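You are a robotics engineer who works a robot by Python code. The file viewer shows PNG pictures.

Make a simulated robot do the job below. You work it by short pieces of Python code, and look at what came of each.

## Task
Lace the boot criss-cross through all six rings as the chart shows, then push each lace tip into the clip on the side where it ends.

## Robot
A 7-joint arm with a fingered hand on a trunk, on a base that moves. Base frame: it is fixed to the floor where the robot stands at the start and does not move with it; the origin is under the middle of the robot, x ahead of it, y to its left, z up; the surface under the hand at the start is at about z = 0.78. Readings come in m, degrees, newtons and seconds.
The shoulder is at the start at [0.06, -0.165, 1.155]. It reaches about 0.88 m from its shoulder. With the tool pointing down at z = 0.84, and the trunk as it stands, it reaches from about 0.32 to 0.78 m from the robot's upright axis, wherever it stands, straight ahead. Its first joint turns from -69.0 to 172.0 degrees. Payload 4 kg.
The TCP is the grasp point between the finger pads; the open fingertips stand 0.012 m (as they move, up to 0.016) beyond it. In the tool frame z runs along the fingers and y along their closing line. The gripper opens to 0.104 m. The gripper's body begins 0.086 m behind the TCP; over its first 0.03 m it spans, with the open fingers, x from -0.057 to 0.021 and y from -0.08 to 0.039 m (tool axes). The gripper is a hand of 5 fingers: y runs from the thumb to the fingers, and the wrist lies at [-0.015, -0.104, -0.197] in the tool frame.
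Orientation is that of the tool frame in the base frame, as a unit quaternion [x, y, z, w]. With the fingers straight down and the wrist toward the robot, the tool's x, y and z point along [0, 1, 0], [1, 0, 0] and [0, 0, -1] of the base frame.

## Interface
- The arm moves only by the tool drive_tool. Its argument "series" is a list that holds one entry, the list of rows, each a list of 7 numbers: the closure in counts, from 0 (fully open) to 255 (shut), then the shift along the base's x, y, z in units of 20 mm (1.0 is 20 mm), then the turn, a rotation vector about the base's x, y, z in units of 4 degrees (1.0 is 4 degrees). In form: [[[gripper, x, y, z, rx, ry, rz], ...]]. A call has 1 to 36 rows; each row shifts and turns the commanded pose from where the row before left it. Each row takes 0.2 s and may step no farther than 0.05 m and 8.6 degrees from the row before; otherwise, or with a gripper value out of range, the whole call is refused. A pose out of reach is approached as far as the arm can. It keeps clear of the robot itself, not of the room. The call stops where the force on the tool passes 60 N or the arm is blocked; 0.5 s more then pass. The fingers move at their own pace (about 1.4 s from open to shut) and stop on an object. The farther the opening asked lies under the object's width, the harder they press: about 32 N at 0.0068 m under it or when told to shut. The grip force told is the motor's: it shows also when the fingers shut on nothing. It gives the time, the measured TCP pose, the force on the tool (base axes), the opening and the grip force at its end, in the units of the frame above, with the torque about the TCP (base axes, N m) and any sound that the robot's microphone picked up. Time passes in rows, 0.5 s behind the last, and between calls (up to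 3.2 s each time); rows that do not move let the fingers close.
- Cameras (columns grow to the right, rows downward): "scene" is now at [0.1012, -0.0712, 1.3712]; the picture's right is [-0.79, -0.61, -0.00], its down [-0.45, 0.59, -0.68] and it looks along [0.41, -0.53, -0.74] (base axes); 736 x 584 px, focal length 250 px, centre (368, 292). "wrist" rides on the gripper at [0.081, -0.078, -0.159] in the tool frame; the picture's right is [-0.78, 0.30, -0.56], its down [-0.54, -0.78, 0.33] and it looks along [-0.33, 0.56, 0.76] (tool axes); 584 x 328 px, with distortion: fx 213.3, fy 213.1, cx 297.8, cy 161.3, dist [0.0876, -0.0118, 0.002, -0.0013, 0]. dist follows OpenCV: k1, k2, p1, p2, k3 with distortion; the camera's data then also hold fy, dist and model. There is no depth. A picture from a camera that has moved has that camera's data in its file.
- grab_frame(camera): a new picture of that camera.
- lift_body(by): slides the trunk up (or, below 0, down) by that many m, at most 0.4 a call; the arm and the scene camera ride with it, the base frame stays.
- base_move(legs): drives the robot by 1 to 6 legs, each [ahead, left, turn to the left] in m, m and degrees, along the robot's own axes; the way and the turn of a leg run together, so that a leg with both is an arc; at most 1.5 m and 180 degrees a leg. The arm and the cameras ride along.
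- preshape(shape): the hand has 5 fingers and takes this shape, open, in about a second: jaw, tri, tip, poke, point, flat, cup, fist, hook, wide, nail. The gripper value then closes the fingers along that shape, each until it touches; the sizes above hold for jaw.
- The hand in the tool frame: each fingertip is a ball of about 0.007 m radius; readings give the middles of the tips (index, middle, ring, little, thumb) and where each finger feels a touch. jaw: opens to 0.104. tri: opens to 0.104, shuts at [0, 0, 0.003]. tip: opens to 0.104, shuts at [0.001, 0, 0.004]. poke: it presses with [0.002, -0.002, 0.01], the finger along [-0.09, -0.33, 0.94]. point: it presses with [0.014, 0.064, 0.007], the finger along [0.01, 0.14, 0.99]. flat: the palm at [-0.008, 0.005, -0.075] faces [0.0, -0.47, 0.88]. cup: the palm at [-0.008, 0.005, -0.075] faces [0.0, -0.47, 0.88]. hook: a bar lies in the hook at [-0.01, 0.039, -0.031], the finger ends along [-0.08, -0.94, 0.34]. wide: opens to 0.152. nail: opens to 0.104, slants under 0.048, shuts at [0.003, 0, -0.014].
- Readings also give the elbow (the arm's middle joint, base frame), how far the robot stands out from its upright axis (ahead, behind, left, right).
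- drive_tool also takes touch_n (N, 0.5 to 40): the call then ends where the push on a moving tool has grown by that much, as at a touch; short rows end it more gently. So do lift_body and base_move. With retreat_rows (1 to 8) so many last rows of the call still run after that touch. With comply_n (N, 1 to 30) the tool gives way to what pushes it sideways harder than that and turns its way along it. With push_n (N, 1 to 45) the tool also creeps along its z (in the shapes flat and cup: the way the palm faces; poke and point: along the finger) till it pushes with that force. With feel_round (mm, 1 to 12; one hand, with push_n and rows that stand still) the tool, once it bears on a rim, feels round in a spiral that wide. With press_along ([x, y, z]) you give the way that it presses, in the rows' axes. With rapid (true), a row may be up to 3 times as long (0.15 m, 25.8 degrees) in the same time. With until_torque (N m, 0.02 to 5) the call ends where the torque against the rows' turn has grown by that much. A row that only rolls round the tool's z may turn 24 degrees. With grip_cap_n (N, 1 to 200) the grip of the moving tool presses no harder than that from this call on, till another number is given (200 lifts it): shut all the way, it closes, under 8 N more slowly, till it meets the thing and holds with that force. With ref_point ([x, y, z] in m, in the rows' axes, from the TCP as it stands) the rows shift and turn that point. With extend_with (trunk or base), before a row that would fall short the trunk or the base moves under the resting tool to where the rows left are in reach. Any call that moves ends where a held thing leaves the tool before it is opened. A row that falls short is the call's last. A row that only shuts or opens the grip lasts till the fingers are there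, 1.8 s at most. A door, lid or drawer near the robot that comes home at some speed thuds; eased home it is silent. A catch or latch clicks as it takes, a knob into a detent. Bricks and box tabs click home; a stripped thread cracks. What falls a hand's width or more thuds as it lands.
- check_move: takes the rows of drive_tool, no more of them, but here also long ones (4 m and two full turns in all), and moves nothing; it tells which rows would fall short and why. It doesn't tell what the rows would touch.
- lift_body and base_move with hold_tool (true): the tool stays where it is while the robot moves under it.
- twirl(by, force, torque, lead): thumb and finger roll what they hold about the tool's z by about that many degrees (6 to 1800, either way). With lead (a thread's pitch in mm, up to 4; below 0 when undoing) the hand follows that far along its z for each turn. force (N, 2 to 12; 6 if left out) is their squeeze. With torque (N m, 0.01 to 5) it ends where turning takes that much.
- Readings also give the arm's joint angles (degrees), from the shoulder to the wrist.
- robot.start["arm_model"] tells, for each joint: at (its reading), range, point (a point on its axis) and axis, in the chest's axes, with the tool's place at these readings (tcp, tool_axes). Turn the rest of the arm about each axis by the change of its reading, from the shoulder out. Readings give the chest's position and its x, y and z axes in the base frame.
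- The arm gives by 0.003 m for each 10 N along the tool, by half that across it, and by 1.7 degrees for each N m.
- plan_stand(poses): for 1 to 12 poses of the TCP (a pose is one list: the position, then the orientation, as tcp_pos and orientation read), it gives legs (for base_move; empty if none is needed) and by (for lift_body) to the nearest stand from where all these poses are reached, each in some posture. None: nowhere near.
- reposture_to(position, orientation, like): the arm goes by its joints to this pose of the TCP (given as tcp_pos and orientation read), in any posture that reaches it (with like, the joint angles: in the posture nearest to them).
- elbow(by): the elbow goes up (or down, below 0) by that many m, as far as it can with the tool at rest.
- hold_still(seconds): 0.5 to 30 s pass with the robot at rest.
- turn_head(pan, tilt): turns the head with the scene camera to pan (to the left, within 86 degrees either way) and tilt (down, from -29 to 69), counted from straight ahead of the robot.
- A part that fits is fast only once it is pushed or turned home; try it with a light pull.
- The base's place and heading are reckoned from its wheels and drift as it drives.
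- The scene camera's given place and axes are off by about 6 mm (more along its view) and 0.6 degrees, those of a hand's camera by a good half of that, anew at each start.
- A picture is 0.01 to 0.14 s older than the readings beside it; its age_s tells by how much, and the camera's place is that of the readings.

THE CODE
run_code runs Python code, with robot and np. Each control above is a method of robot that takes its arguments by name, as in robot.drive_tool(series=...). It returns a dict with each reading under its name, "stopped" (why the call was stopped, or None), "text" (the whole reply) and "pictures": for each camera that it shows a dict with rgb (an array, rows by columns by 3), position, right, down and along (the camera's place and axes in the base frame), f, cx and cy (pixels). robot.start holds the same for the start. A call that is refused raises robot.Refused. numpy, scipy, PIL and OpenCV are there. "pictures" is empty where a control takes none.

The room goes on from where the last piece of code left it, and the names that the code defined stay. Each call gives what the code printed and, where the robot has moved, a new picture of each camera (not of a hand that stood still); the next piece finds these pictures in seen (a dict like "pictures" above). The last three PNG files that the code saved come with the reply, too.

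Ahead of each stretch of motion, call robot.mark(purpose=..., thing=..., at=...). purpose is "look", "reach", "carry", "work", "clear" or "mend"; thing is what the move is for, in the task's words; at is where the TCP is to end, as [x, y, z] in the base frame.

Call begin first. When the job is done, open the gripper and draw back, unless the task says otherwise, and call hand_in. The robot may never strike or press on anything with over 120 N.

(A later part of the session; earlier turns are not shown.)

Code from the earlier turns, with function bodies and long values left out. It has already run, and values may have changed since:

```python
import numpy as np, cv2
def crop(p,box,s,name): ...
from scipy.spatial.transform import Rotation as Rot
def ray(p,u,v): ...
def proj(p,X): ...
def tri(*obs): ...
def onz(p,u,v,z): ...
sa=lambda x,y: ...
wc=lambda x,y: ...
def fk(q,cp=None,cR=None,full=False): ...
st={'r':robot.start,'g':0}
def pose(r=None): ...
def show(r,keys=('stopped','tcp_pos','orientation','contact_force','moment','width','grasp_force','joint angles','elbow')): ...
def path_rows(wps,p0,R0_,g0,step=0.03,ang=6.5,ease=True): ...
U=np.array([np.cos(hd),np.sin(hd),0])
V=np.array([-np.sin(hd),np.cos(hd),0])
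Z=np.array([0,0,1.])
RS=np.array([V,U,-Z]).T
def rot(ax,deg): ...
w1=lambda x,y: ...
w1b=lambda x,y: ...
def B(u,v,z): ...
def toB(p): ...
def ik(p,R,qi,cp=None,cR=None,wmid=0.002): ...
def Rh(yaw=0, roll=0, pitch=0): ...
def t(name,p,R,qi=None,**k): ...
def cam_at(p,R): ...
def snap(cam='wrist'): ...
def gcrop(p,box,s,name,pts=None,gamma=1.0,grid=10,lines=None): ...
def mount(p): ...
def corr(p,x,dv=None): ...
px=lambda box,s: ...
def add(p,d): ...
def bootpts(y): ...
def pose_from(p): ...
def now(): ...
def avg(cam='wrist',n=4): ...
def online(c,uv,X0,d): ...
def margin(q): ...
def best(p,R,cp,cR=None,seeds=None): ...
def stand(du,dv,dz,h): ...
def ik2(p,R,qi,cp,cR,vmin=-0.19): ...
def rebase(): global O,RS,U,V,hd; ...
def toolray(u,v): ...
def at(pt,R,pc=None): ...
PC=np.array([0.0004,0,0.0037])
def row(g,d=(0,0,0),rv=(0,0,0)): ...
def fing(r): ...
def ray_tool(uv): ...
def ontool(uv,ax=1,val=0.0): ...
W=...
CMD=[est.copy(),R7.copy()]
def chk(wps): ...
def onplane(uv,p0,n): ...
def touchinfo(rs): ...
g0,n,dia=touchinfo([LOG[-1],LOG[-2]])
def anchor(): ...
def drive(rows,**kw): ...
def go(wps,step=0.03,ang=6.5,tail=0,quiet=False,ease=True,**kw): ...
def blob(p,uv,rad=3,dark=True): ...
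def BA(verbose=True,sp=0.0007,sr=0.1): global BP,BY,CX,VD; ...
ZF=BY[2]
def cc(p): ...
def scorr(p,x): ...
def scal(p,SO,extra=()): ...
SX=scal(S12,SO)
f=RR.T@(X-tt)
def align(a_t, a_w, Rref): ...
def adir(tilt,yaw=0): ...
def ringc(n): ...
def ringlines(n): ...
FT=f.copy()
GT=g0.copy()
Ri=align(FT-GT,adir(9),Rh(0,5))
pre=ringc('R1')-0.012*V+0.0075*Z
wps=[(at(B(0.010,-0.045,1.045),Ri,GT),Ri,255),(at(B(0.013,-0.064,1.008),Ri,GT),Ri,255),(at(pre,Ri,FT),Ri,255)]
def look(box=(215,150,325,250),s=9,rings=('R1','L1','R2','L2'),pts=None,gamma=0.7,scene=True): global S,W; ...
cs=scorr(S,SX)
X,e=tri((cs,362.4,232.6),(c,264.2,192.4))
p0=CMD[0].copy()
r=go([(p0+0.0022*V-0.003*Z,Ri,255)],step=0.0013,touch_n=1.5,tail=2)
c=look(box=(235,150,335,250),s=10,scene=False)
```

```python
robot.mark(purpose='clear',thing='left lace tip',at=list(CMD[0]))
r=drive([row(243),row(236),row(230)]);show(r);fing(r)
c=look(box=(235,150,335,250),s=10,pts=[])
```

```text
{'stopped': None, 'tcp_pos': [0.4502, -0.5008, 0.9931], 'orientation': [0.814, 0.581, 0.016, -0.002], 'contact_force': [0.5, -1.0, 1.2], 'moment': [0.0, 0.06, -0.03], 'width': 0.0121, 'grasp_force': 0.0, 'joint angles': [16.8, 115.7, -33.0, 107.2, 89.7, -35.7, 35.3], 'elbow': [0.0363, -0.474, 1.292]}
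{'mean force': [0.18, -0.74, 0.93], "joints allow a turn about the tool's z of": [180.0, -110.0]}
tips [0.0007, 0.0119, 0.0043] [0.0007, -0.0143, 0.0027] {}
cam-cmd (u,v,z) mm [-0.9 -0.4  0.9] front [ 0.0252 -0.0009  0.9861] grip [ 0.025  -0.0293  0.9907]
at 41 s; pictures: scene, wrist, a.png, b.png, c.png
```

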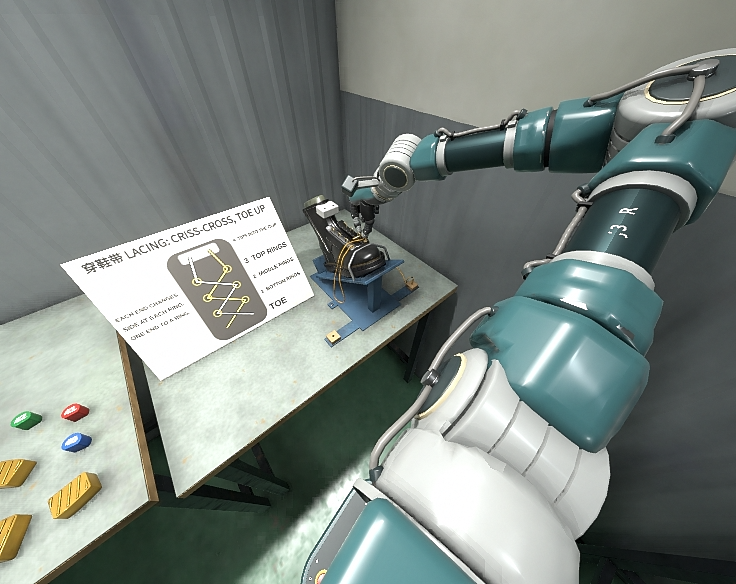

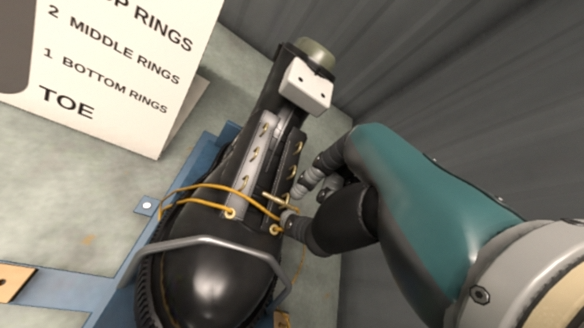

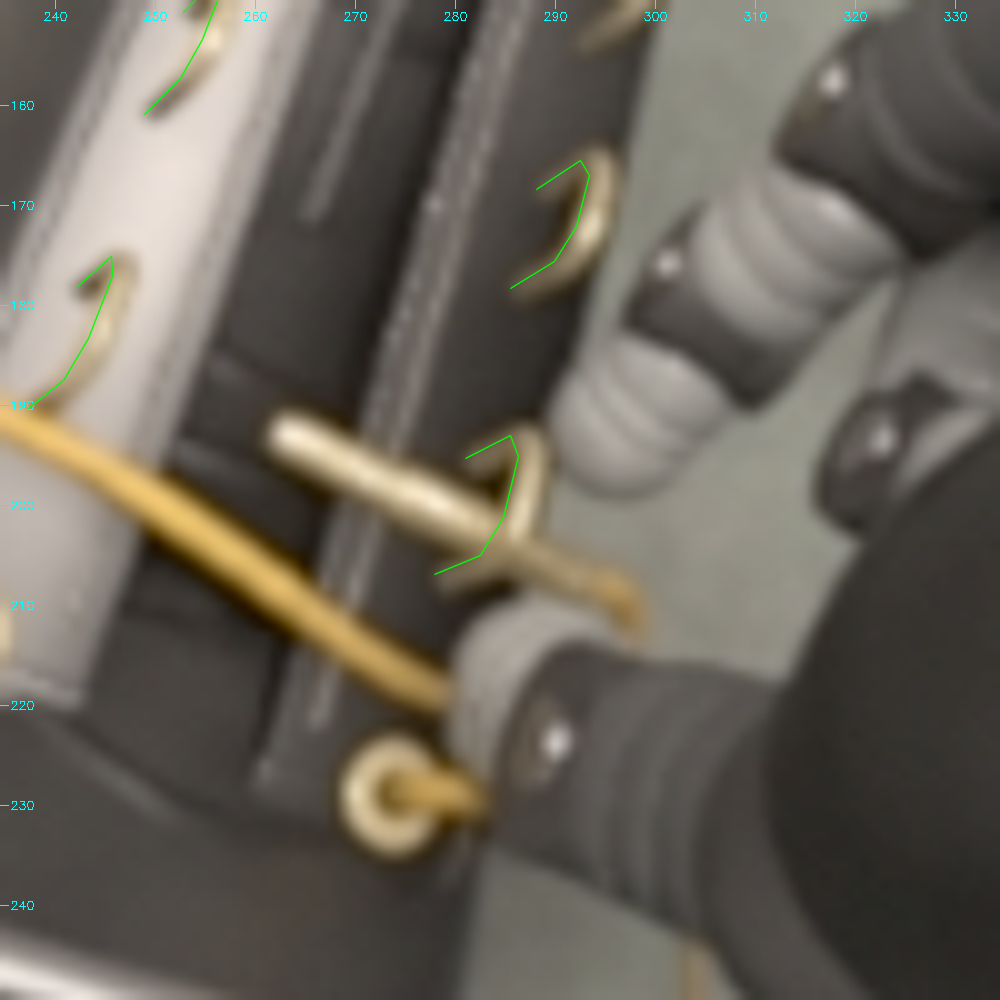

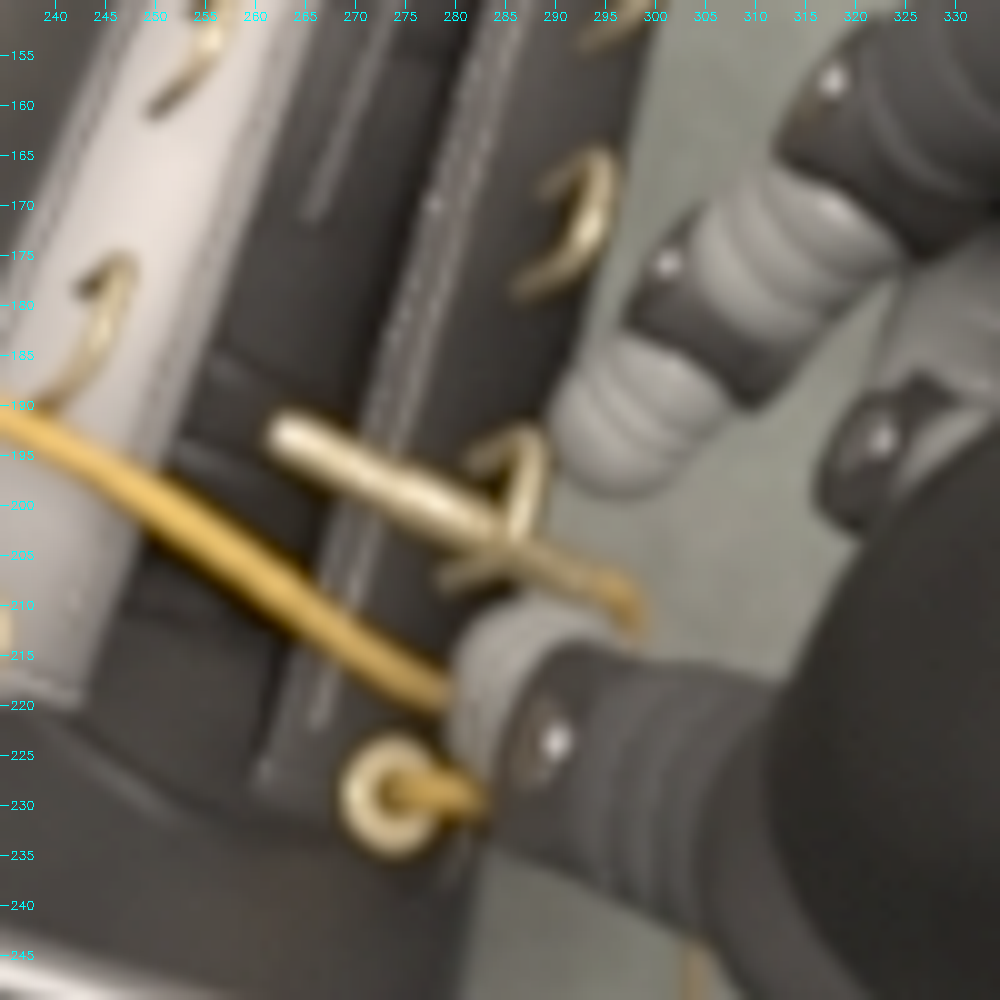

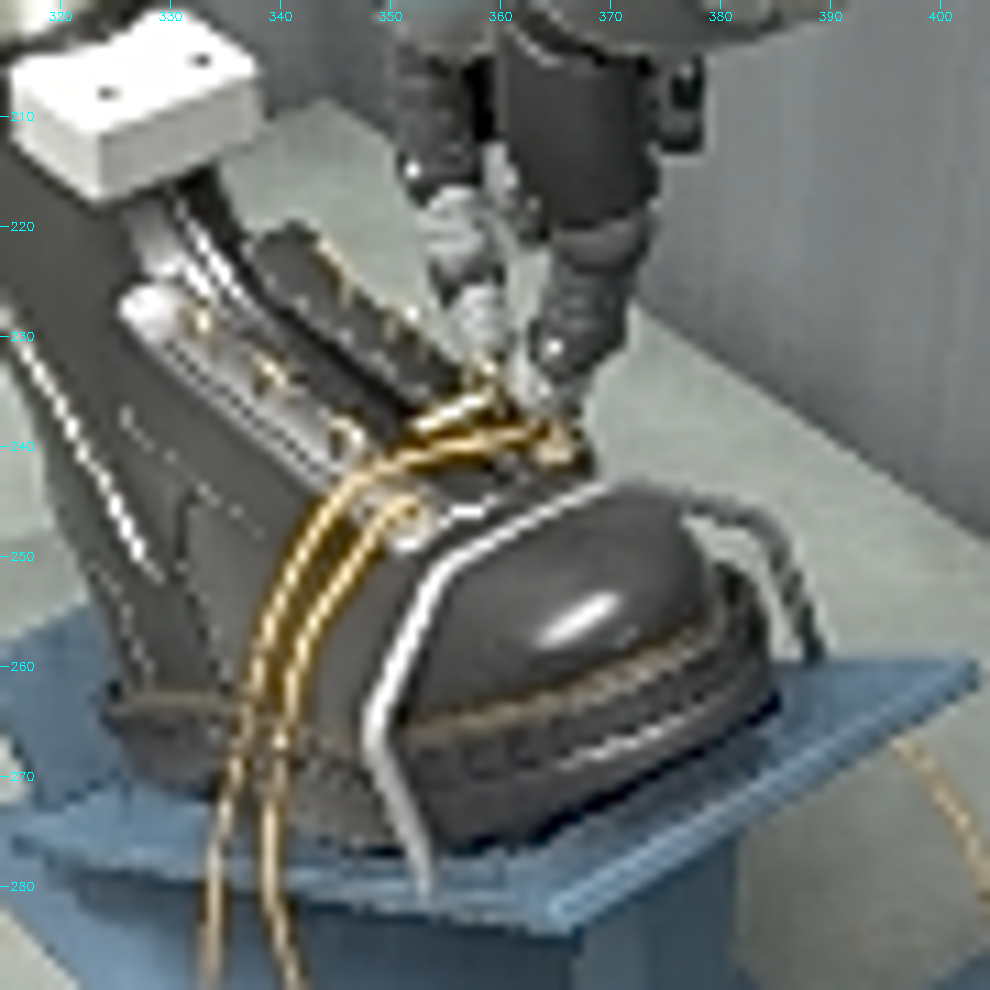

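```python
p0=CMD[0].copy();Rn=Rh(-3,-5)
tp=B(0.026,-0.012,1.022)
robot.mark(purpose='reach',thing='left lace tip',at=list(tp))
r=go([(p0+0.012*Z-0.002*V,Ri,228),(tp,Rn,215)],step=0.008,ang=3)
r=robot.preshape(shape='nail');st['r']=r;st['g']=0;print(r['fingertips'],r['width'])
r=drive([row(218)]);show(r);print(r['fingertips'])
c=look(box=(235,130,345,250),s=9,pts=[])
gcrop(S,(330,170,400,250),12,'b.png',gamma=0.7)
```

```text
{'stopped': None, 'tcp_pos': [0.4563, -0.484, 1.0206], 'orientation': [0.795, 0.605, -0.034, 0.025], 'contact_force': [0.4, -0.3, 0.2], 'moment': [0.0, -0.01, -0.03], 'width': 0.0157, 'grasp_force': 0.0, 'joint angles': [12.5, 117.7, -23.7, 109.5, 87.1, -42.3, 35.7], 'elbow': [0.0435, -0.4696, 1.307]}
{"joints allow a turn about the tool's z of": [170.0, -100.0]}
reading-cmd mm [ 1.8  0.2 -1.4] at [ 0.026 -0.012  1.022]
[[0.0003, 0.0543, 0.0044], [-0.0089, -0.004, -0.0472], [-0.024, -0.0068, -0.0546], [-0.0374, -0.0081, -0.0621], [-0.0006, -0.0591, 0.0019]] 0.0948
{'stopped': None, 'tcp_pos': [0.4562, -0.4842, 1.0204], 'orientation': [0.795, 0.605, -0.034, 0.025], 'contact_force': [0.5, 0.8, -0.5], 'moment': [0.0, 0.0, -0.01], 'width': 0.0148, 'grasp_force': 0.1, 'joint angles': [12.5, 117.7, -23.8, 109.5, 87.1, -42.3, 35.7], 'elbow': [0.0435, -0.4696, 1.307]}
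{'mean force': [0.04, -0.19, 0.0], "joints allow a turn about the tool's z of": [170.0, -100.0]}
[[0.0031, 0.0135, -0.0134], [-0.0094, -0.0034, -0.0478], [-0.0251, -0.0066, -0.0563], [-0.0354, -0.0077, -0.0619], [0.002, -0.0159, -0.0146]]
cam-cmd (u,v,z) mm [-0.1  1.  -1.2] front [0.0249 0.0169 1.0098] grip [ 0.0266 -0.0108  1.0175]
at 46 s; pictures: scene, wrist, a.png, c.png, b.png
```

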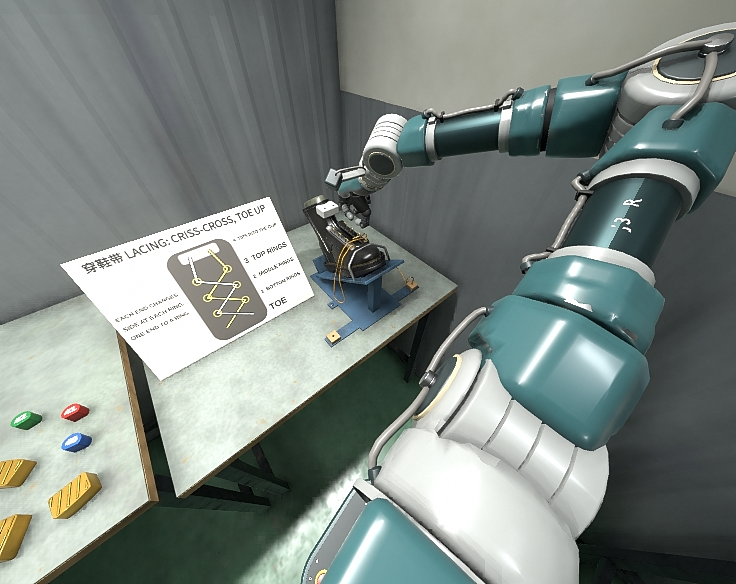

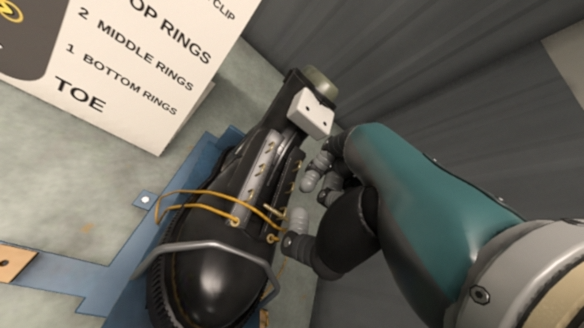

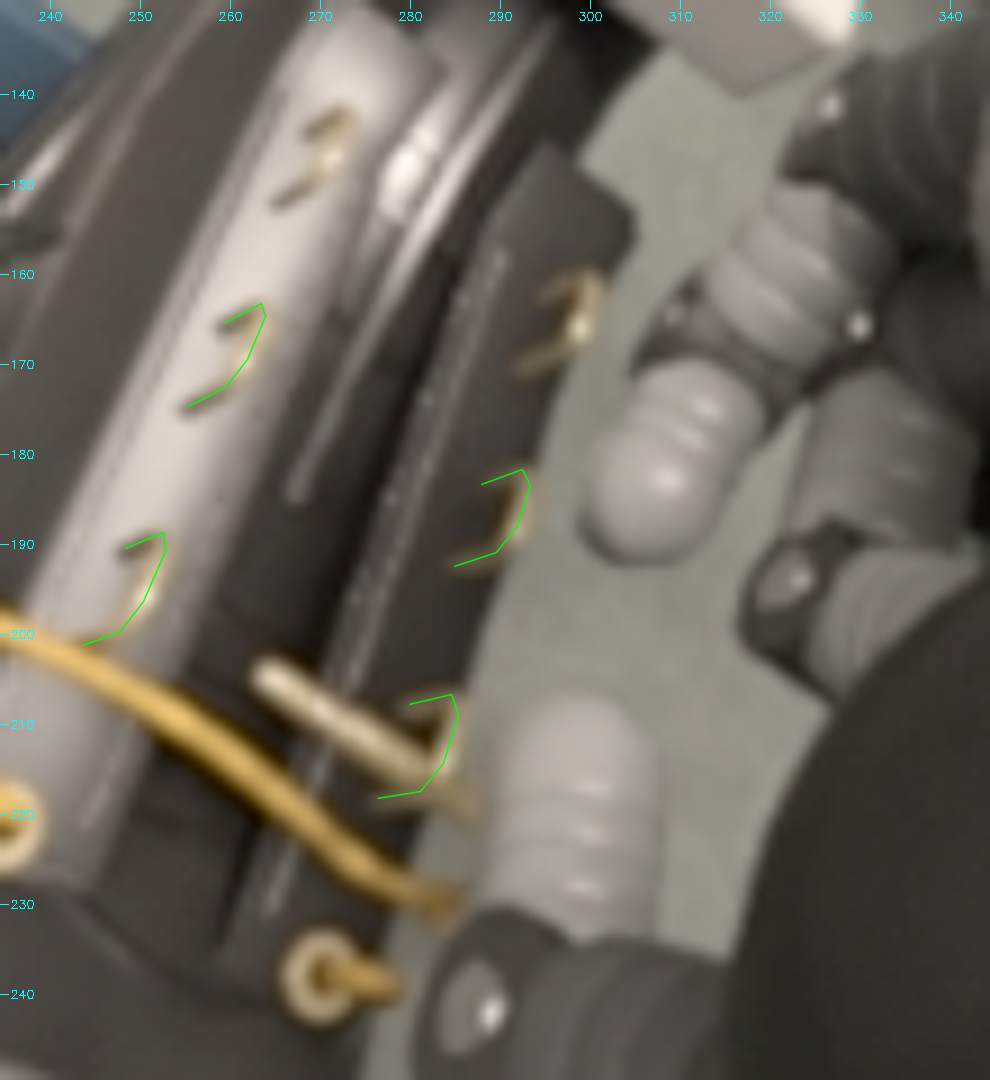

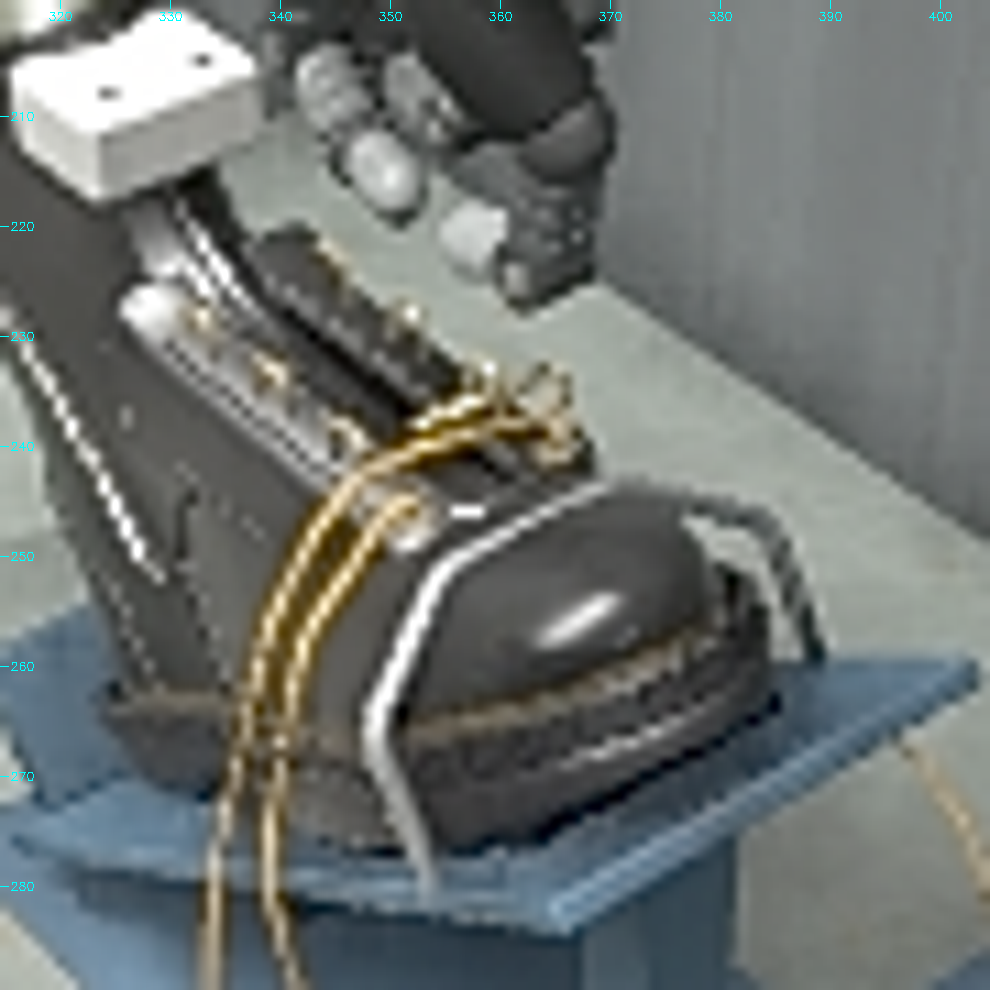

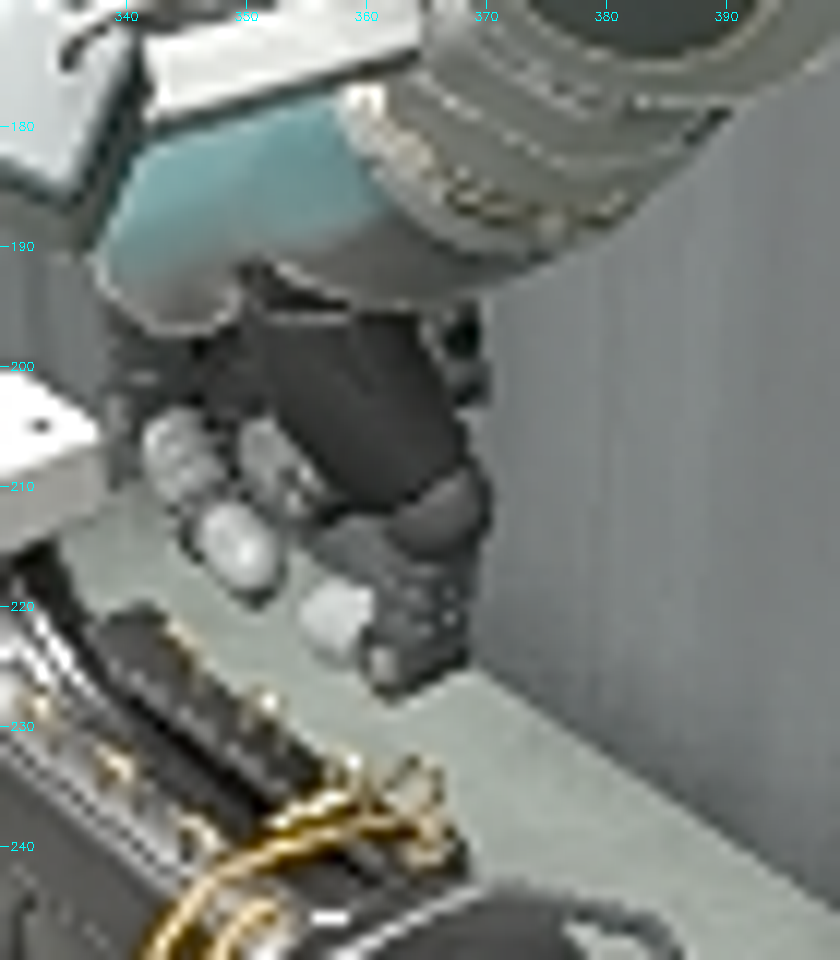

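```python
Wn=W
for n,uv,x in (('idx DIP',(309.5,164.5),0.011),('idx PIP',(326.5,141.5),0.012),('thumb IP',(287,241),0.013),('mid DIP',(321.5,194),-0.001),('mid PIP',(330,166),-0.001)):
    print(n,ontool(uv,0,x))
def refine(p,use=None,verbose=True):
    """pose of one wrist view against the boot model: ring chroma + clip holes"""
    from scipy.ndimage import gaussian_filter,map_coordinates
    from scipy.optimize import minimize
    a=p['rgb'].astype(float);ch=(a[...,0]-a[...,2]);ch=gaussian_filter(ch,0.7)-gaussian_filter(ch,3)
    use=use or ['L1','L2','L3','R1','R2','R3']
    pts=[]
    for n in use:
        L=np.array(ringlines(n))
        for i in range(5): pts+=[L[i]+(L[i+1]-L[i])*f for f in (0.25,0.75)]
    pts=np.array(pts);c0=corr(p,CX);holes=[]
    for k in ('clipL','clipR'):
        uv=proj(c0,BP[k])[0]
        if 8<uv[0]<575 and 8<uv[1]<320:
            pa=a[int(uv[1])-5:int(uv[1])+6,int(uv[0])-5:int(uv[0])+6].mean(2)
            if np.percentile(pa,35)>150 and pa.min()<np.median(pa)-35:
                b=blob(p,uv,4)
                if np.linalg.norm(b-uv)<2.5: holes.append((k,b))
    def cost(x):
        dv=np.r_[x[:3]*0.001,np.radians(x[3:]*0.1)];c=corr(p,CX,dv);uv=proj(c,pts)
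        v=map_coordinates(ch,[uv[:,1],uv[:,0]],order=1,mode='nearest')
        e=-np.sum(np.clip(v,-5,20))/10+0.5*np.sum((x[:3]/0.9)**2)+0.5*np.sum(x[3:]**2)
        for k,b in holes: e+=0.5*np.sum(((proj(c,BP[k])[0]-b)/0.3)**2)
        return e
    s=minimize(cost,np.zeros(6),method='Powell',options={'xtol':0.02,'ftol':1e-4})
    dv=np.r_[s.x[:3]*0.001,np.radians(s.x[3:]*0.1)]
    if verbose: print('view shift uvz mm',(dv[:3]@np.array([U,V,Z]).T*1000).round(1),'holes',len(holes))
    return corr(p,CX,dv)
c=refine(Wn)
print('front',toB(onz(c,263.3,204.1,ZF+0.002)),'mid',toB(onz(c,279,214,ZF+0.002)),'lace',toB(onz(c,260,214.3,ZF+0.0015)),toB(onz(c,276,226.8,ZF+0.0015)))
r=robot.preshape(shape='tip');st['r']=r;st['g']=0
Rg=Rh(0,0);tp=at(B(0.022,-0.046,1.008),Rg)
robot.mark(purpose='reach',thing='left lace behind its tip',at=list(tp))
r=go([(CMD[0]-0.012*V,rot(Z,1)@CMD[1],150),(tp,Rg,222)],step=0.008,ang=3,tail=2)
def look(box=(235,150,335,250),s=10,rings=('R1','L1','R2','L2','R3','L3'),pts=(),gamma=0.7,scene=True,use=None,ref=True):
    global W,S
    W=avg();c=refine(W,use) if ref else cc(W);tt,RR=c['tool']
    gcrop(W,box,s,'a.png',gamma=gamma,grid=5,lines=[proj(c,ringlines(n)) for n in rings],pts=proj(c,np.array(pts)) if len(pts) else None)
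    if scene:
        S=avg('scene',6);gcrop(S,(315,200,405,290),11,'c.png',gamma=0.7)
    print('cam-cmd (u,v,z) mm',((tt-CMD[0])@np.array([U,V,Z]).T*1000).round(1),'pinch',toB(tt+RR@PC))
    return c
c=look(box=(220,165,320,255))
```

```text
idx DIP [ 0.011   0.0276 -0.0218]
idx PIP [ 0.012   0.0445 -0.0397]
thumb IP [ 0.013  -0.0408 -0.0305]
mid DIP [-0.001   0.0015 -0.0339]
mid PIP [-0.001   0.0287 -0.0351]
view shift uvz mm [ 0.8 -0.  -0.5] holes 2
front [0.0262 0.0008 0.9818] mid [ 0.0249 -0.0198  0.9818] lace [ 0.0159 -0.      0.9813] [ 0.0121 -0.0214  0.9813]
{'stopped': None, 'tcp_pos': [0.4423, -0.5165, 1.012], 'orientation': [0.779, 0.627, 0.0, -0.001], 'contact_force': [0.6, 0.7, 0.3], 'moment': [0.02, -0.01, -0.01], 'width': 0.0146, 'grasp_force': 0.0, 'joint angles': [22.5, 114.7, -34.5, 103.2, 100.1, -39.8, 16.7], 'elbow': [0.0277, -0.4809, 1.2828]}
{'mean force': [-0.24, -0.01, -0.18], "joints allow a turn about the tool's z of": [190.0, -100.0]}
reading-cmd mm [-0.9  0.4  0.3] at [ 0.022  -0.0464  1.0117]
view shift uvz mm [ 0.6  0.3 -1.1] holes 2
cam-cmd (u,v,z) mm [-0.4  1.  -0.7] pinch [ 0.0216 -0.045   1.0073]
at 49 s; pictures: scene, wrist, a.png, c.png
```

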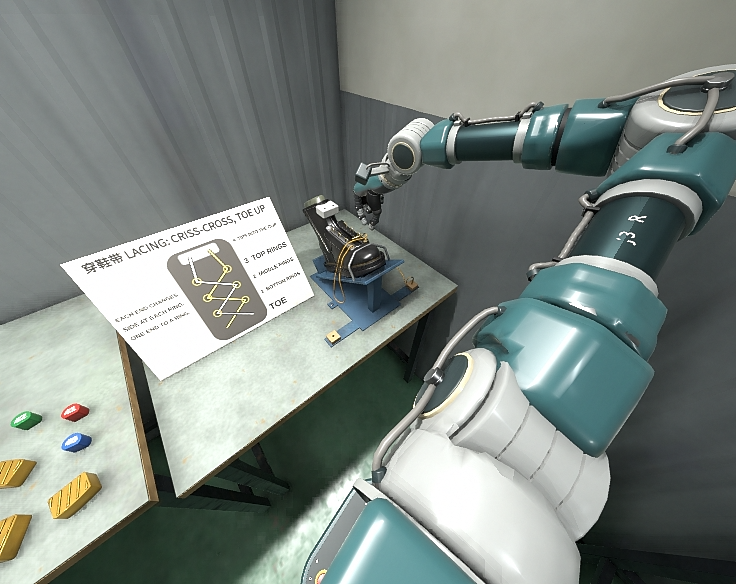

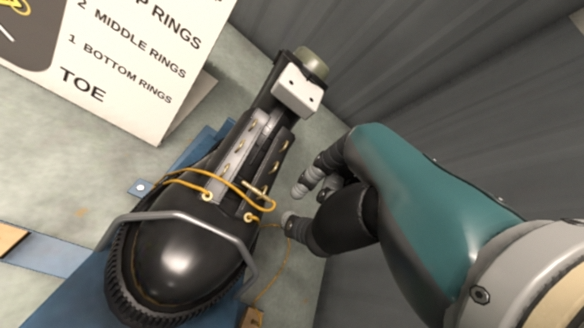

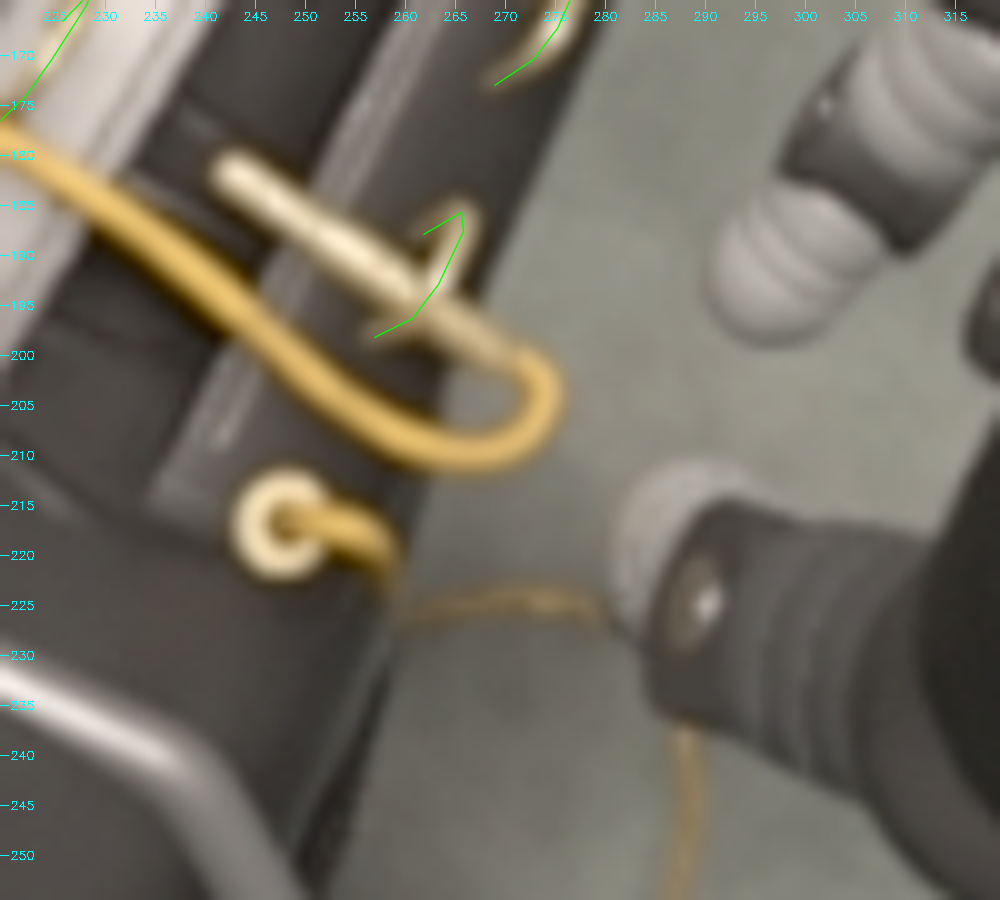

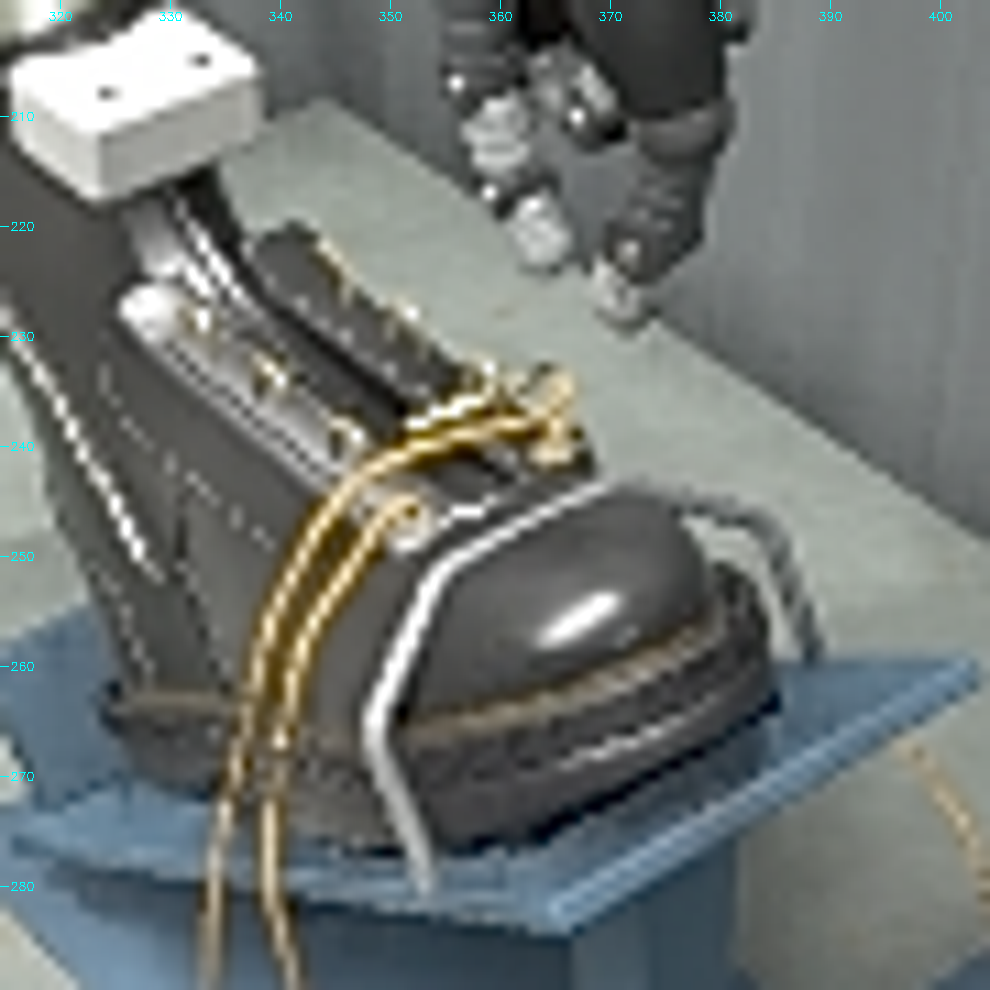

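```python
print('rear',toB(onz(c,270.3,199.7,ZF+0.002)),'apex',toB(onz(c,274.2,204,ZF+0.001)),'front',toB(onz(c,241.3,180.8,ZF+0.002)))
IX=np.array(st['r']['fingertips'][0]);print(IX)
Rk=Rh(0,0,-8)
wps=[(at(B(0.0235,-0.050,ZF+0.010),Rk,IX),Rk,222),(at(B(0.0235,-0.046,ZF+0.004),Rk,IX),Rk,222),(at(B(0.0235,-0.036,ZF+0.0035),Rk,IX),Rk,222)]
robot.mark(purpose='work',thing='left lace tip through the bottom right ring',at=list(wps[-1][0]))
r=go(wps,step=0.005,ang=3,tail=2,touch_n=2);fing(r)
c=look(box=(240,160,330,245),s=11);tt,RR=c['tool'];print('index',toB(tt+RR@IX)-[0,0,ZF])
```

```text
rear [ 0.0246 -0.0323  0.9818] apex [ 0.0232 -0.0382  0.9808] front [0.0263 0.0015 0.9818]
[0.0012 0.0127 0.004 ]
{'stopped': None, 'tcp_pos': [0.4358, -0.5062, 0.9892], 'orientation': [0.777, 0.626, -0.042, -0.054], 'contact_force': [0.7, -0.9, -0.1], 'moment': [0.02, -0.03, 0.0], 'width': 0.0147, 'grasp_force': 0.0, 'joint angles': [16.8, 111.3, -28.5, 101.3, 100.0, -48.0, 17.0], 'elbow': [0.0449, -0.487, 1.2717]}
{'mean force': [-0.09, -0.16, -0.14], "joints allow a turn about the tool's z of": [190.0, -90.0]}
reading-cmd mm [ 0.9 -0.5  0.2] at [ 0.0115 -0.0372  0.989 ]
tips [0.0012, 0.0144, 0.0044] [-0.0001, -0.0152, 0.0026] {}
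view shift uvz mm [-0.5  0.1 -1.9] holes 2
cam-cmd (u,v,z) mm [ 1.   0.7 -1.5] pinch [ 0.0119 -0.0361  0.9839]
index [ 0.0245 -0.0352  0.002 ]
at 51 s; pictures: scene, wrist, a.png, c.png
```

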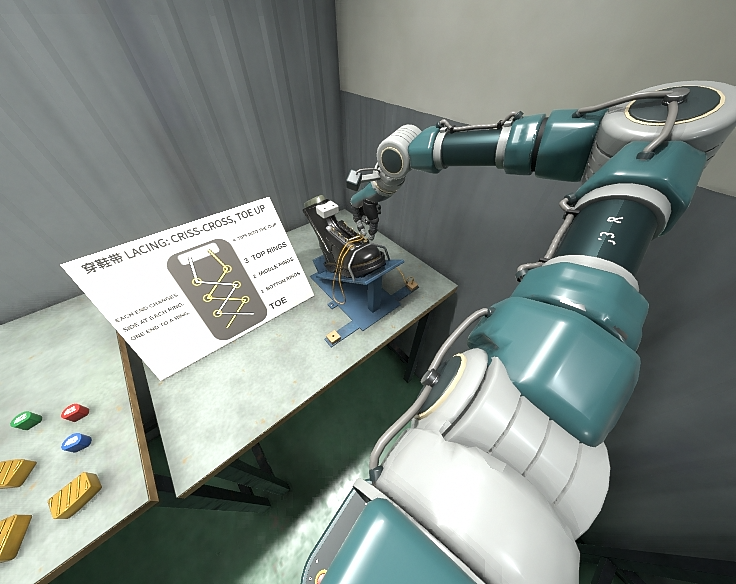

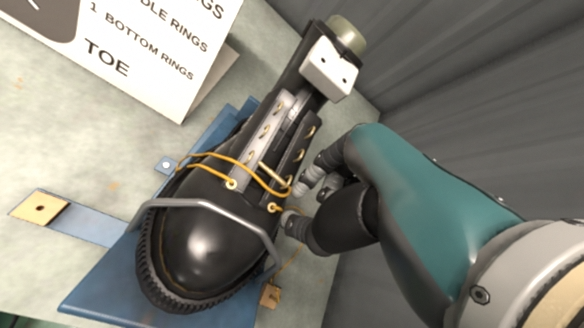

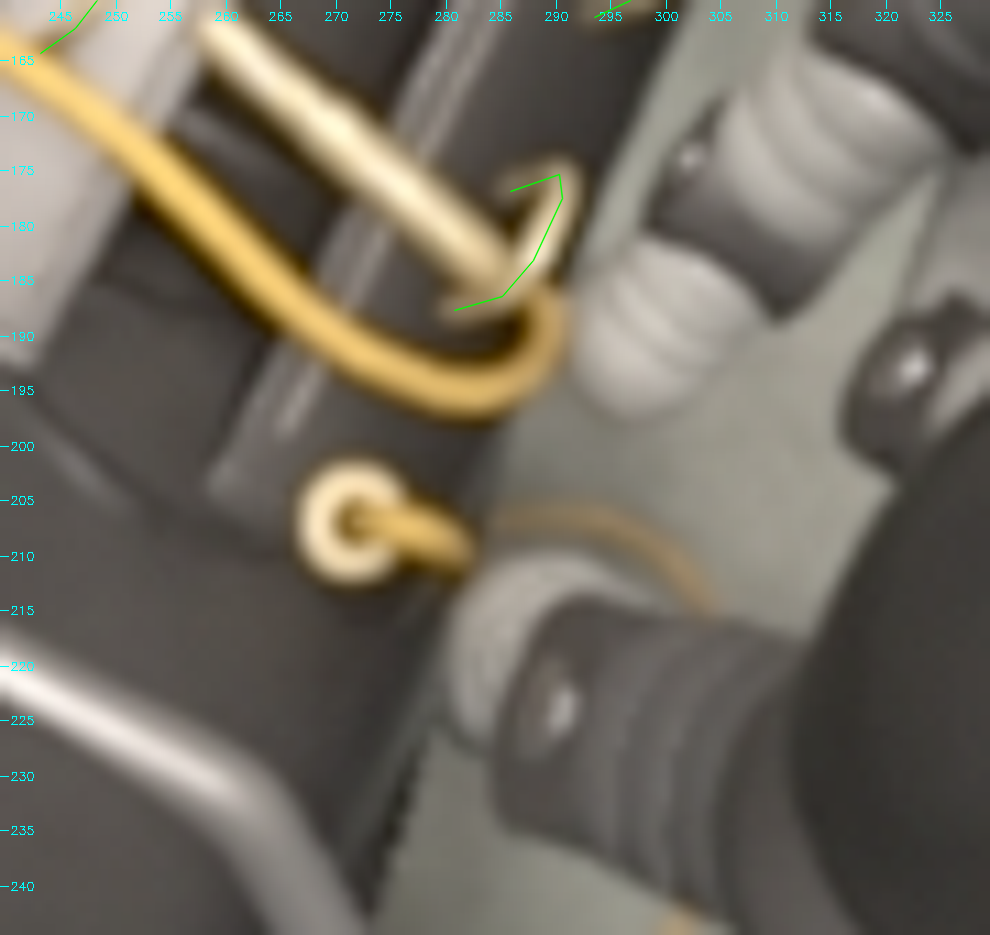

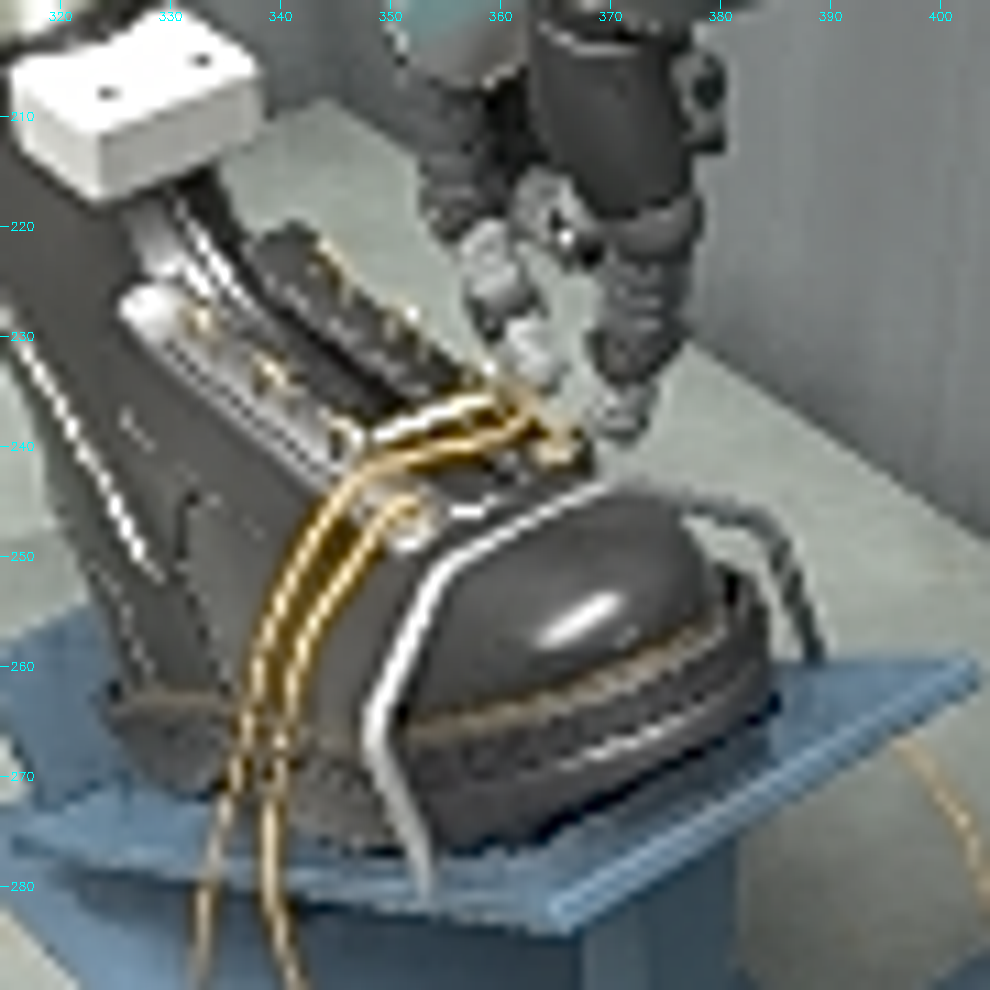

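```python
A1=onz(c,259,162.2,ZF+0.002);A2=onz(c,283,182,ZF+0.002);print(toB(A1),toB(A2),'strand',toB(onz(c,257.5,178.5,ZF+0.0015)))
ad=(A1-A2)/np.linalg.norm(A1-A2);gp=A2+ad*(-toB(A2)[1]/(ad@V));print('grip',toB(gp),'yaw',np.degrees(np.arctan2(-ad@U,ad@V)))
PC=np.array([0.0006,0.0003,0.0034])
Rg=Rh(-6,0)
tg=gp+0.0015*U
wps=[(CMD[0]-0.004*V+0.012*Z,rot(V,-3)@CMD[1],226),(at(B(0.022,-0.028,ZF+0.026),Rg),Rg,234),(at(tg+0.023*Z-0.004*V,Rg),Rg,236),(at(tg+0.012*Z,Rg),Rg,236)]
robot.mark(purpose='reach',thing='left lace tip',at=list(at(tg,Rg)))
r=go(wps,step=0.008,ang=3,tail=2);fing(r)
c=look(box=(245,160,335,245),s=11,pts=[gp,A1,A2]);tt,RR=c['tool'];print('target in tool',RR.T@(gp-tt))
```

```text
[0.0285 0.0094 0.9818] [ 0.0249 -0.0188  0.9818] strand [0.0153 0.0035 0.9813]
grip [ 0.0273 -0.      0.9818] yaw -7.292614801935479
{'stopped': None, 'tcp_pos': [0.4604, -0.4729, 0.996], 'orientation': [0.809, 0.587, 0.0, -0.002], 'contact_force': [1.0, 0.1, -1.4], 'moment': [-0.03, 0.02, 0.01], 'width': 0.0072, 'grasp_force': 0.0, 'joint angles': [11.8, 115.2, -25.2, 109.9, 85.6, -39.9, 41.0], 'elbow': [0.0498, -0.4776, 1.2961]}
{'mean force': [-0.25, 0.32, 0.02], "joints allow a turn about the tool's z of": [180.0, -110.0]}
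reading-cmd mm [ 1.   0.7 -1.2] at [ 0.0285 -0.0006  0.9972]
tips [0.0002, 0.0111, 0.005] [-0.0001, -0.0121, 0.0037] {}
view shift uvz mm [ 0.8  1.4 -1.5] holes 2
cam-cmd (u,v,z) mm [ 0.1  1.1 -1.7] pinch [0.0289 0.0011 0.9921]
target in tool [-0.0006 -0.0012  0.0137]
at 54 s; pictures: scene, wrist, a.png, c.png
```

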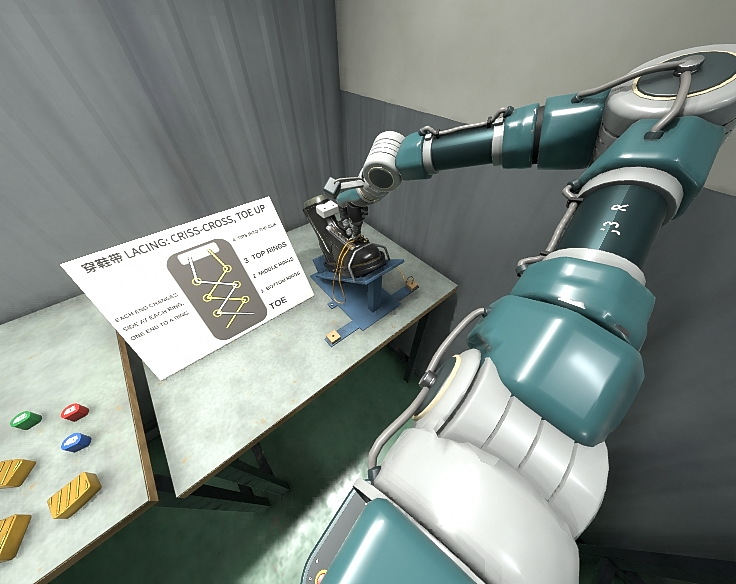

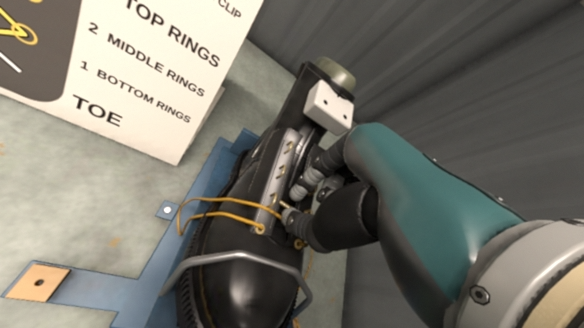

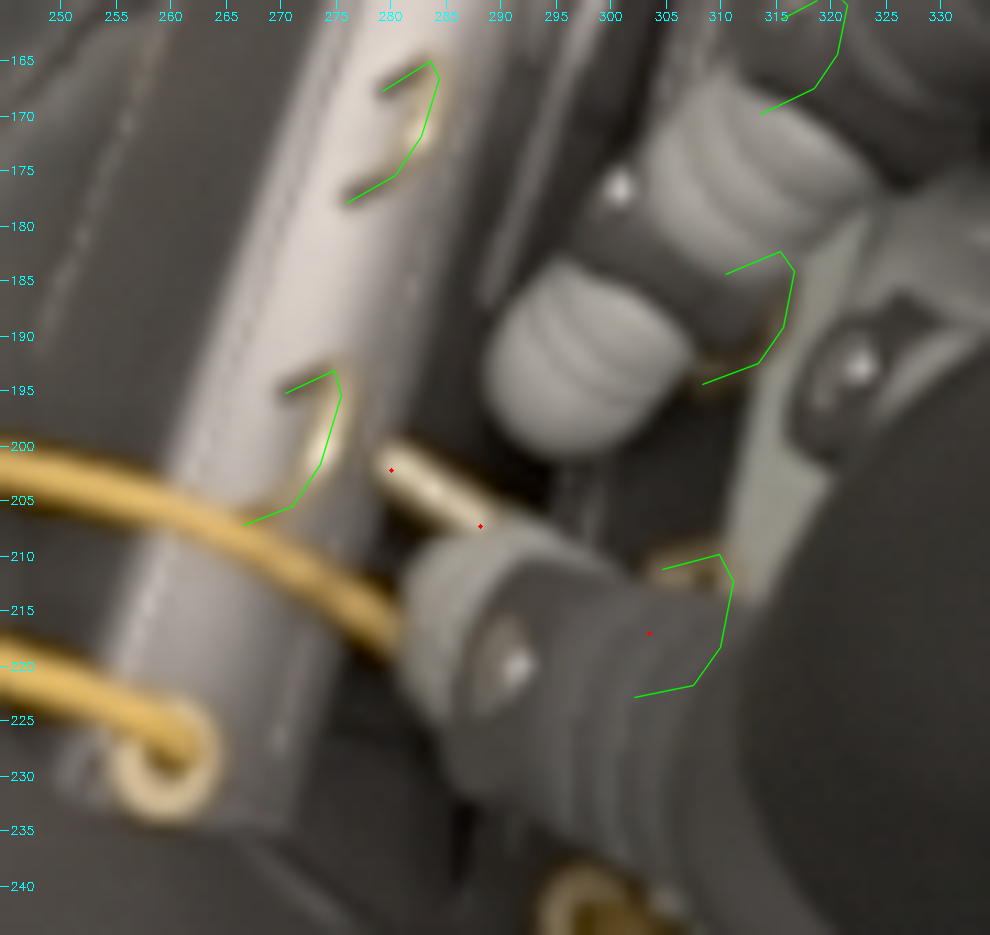

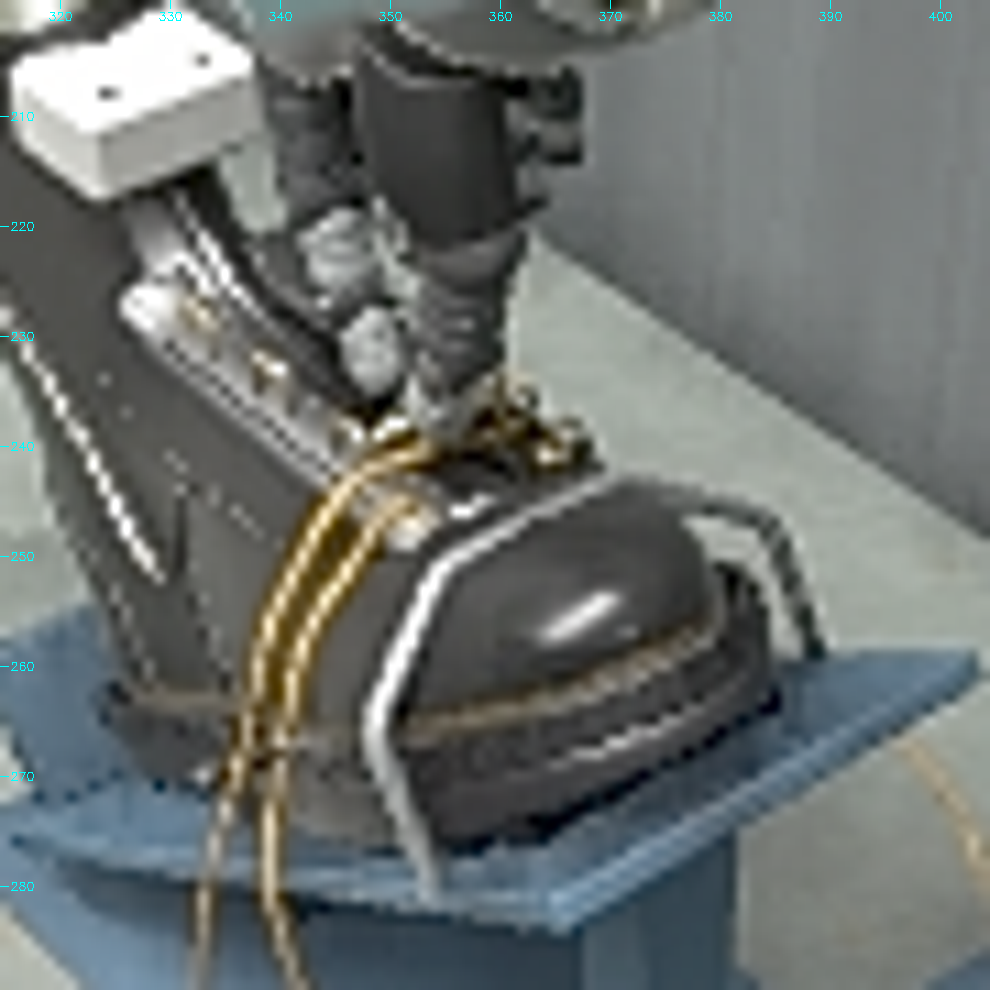

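```python
p0=CMD[0].copy()
r=go([(p0-0.0102*Z-0.001*V+0.0003*U,Rg,236)],step=0.003,tail=2,touch_n=1.5);fing(r)
c=look(box=(255,165,335,240),s=12,pts=[gp,A1,A2]);tt,RR=c['tool'];print('target in tool',RR.T@(gp-tt))
```

```text
{'stopped': "stopped in row 5: the force on the tool changed by as much as was asked; the commanded pose now lies on the row's line, as far along as the tool got", 'tcp_pos': [0.4591, -0.4747, 0.9892], 'orientation': [0.809, 0.587, 0.0, -0.002], 'contact_force': [0.5, -0.2, 1.9], 'moment': [-0.05, -0.01, 0.0], 'width': 0.007, 'grasp_force': 0.0, 'joint angles': [11.5, 114.6, -25.8, 109.8, 84.3, -39.3, 41.6], 'elbow': [0.0525, -0.4788, 1.2886]}
{"joints allow a turn about the tool's z of": [180.0, -110.0], 'stopped in row 5': "the force on the tool changed by as much as was asked; the commanded pose now lies on the row's line, as far along as the tool got"}
reading-cmd mm [-0.8 -1.  -0.3] at [ 0.0291 -0.0006  0.9895]
tips [0.0002, 0.0111, 0.005] [-0.0001, -0.0121, 0.0037] {}
view shift uvz mm [-1.1 -0.9 -1.6] holes 1
cam-cmd (u,v,z) mm [-0.5  0.3 -1.2] pinch [0.029  0.0003 0.9849]
target in tool [ 0.0002 -0.0013  0.0065]
at 55 s; pictures: scene, wrist, a.png, c.png
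```

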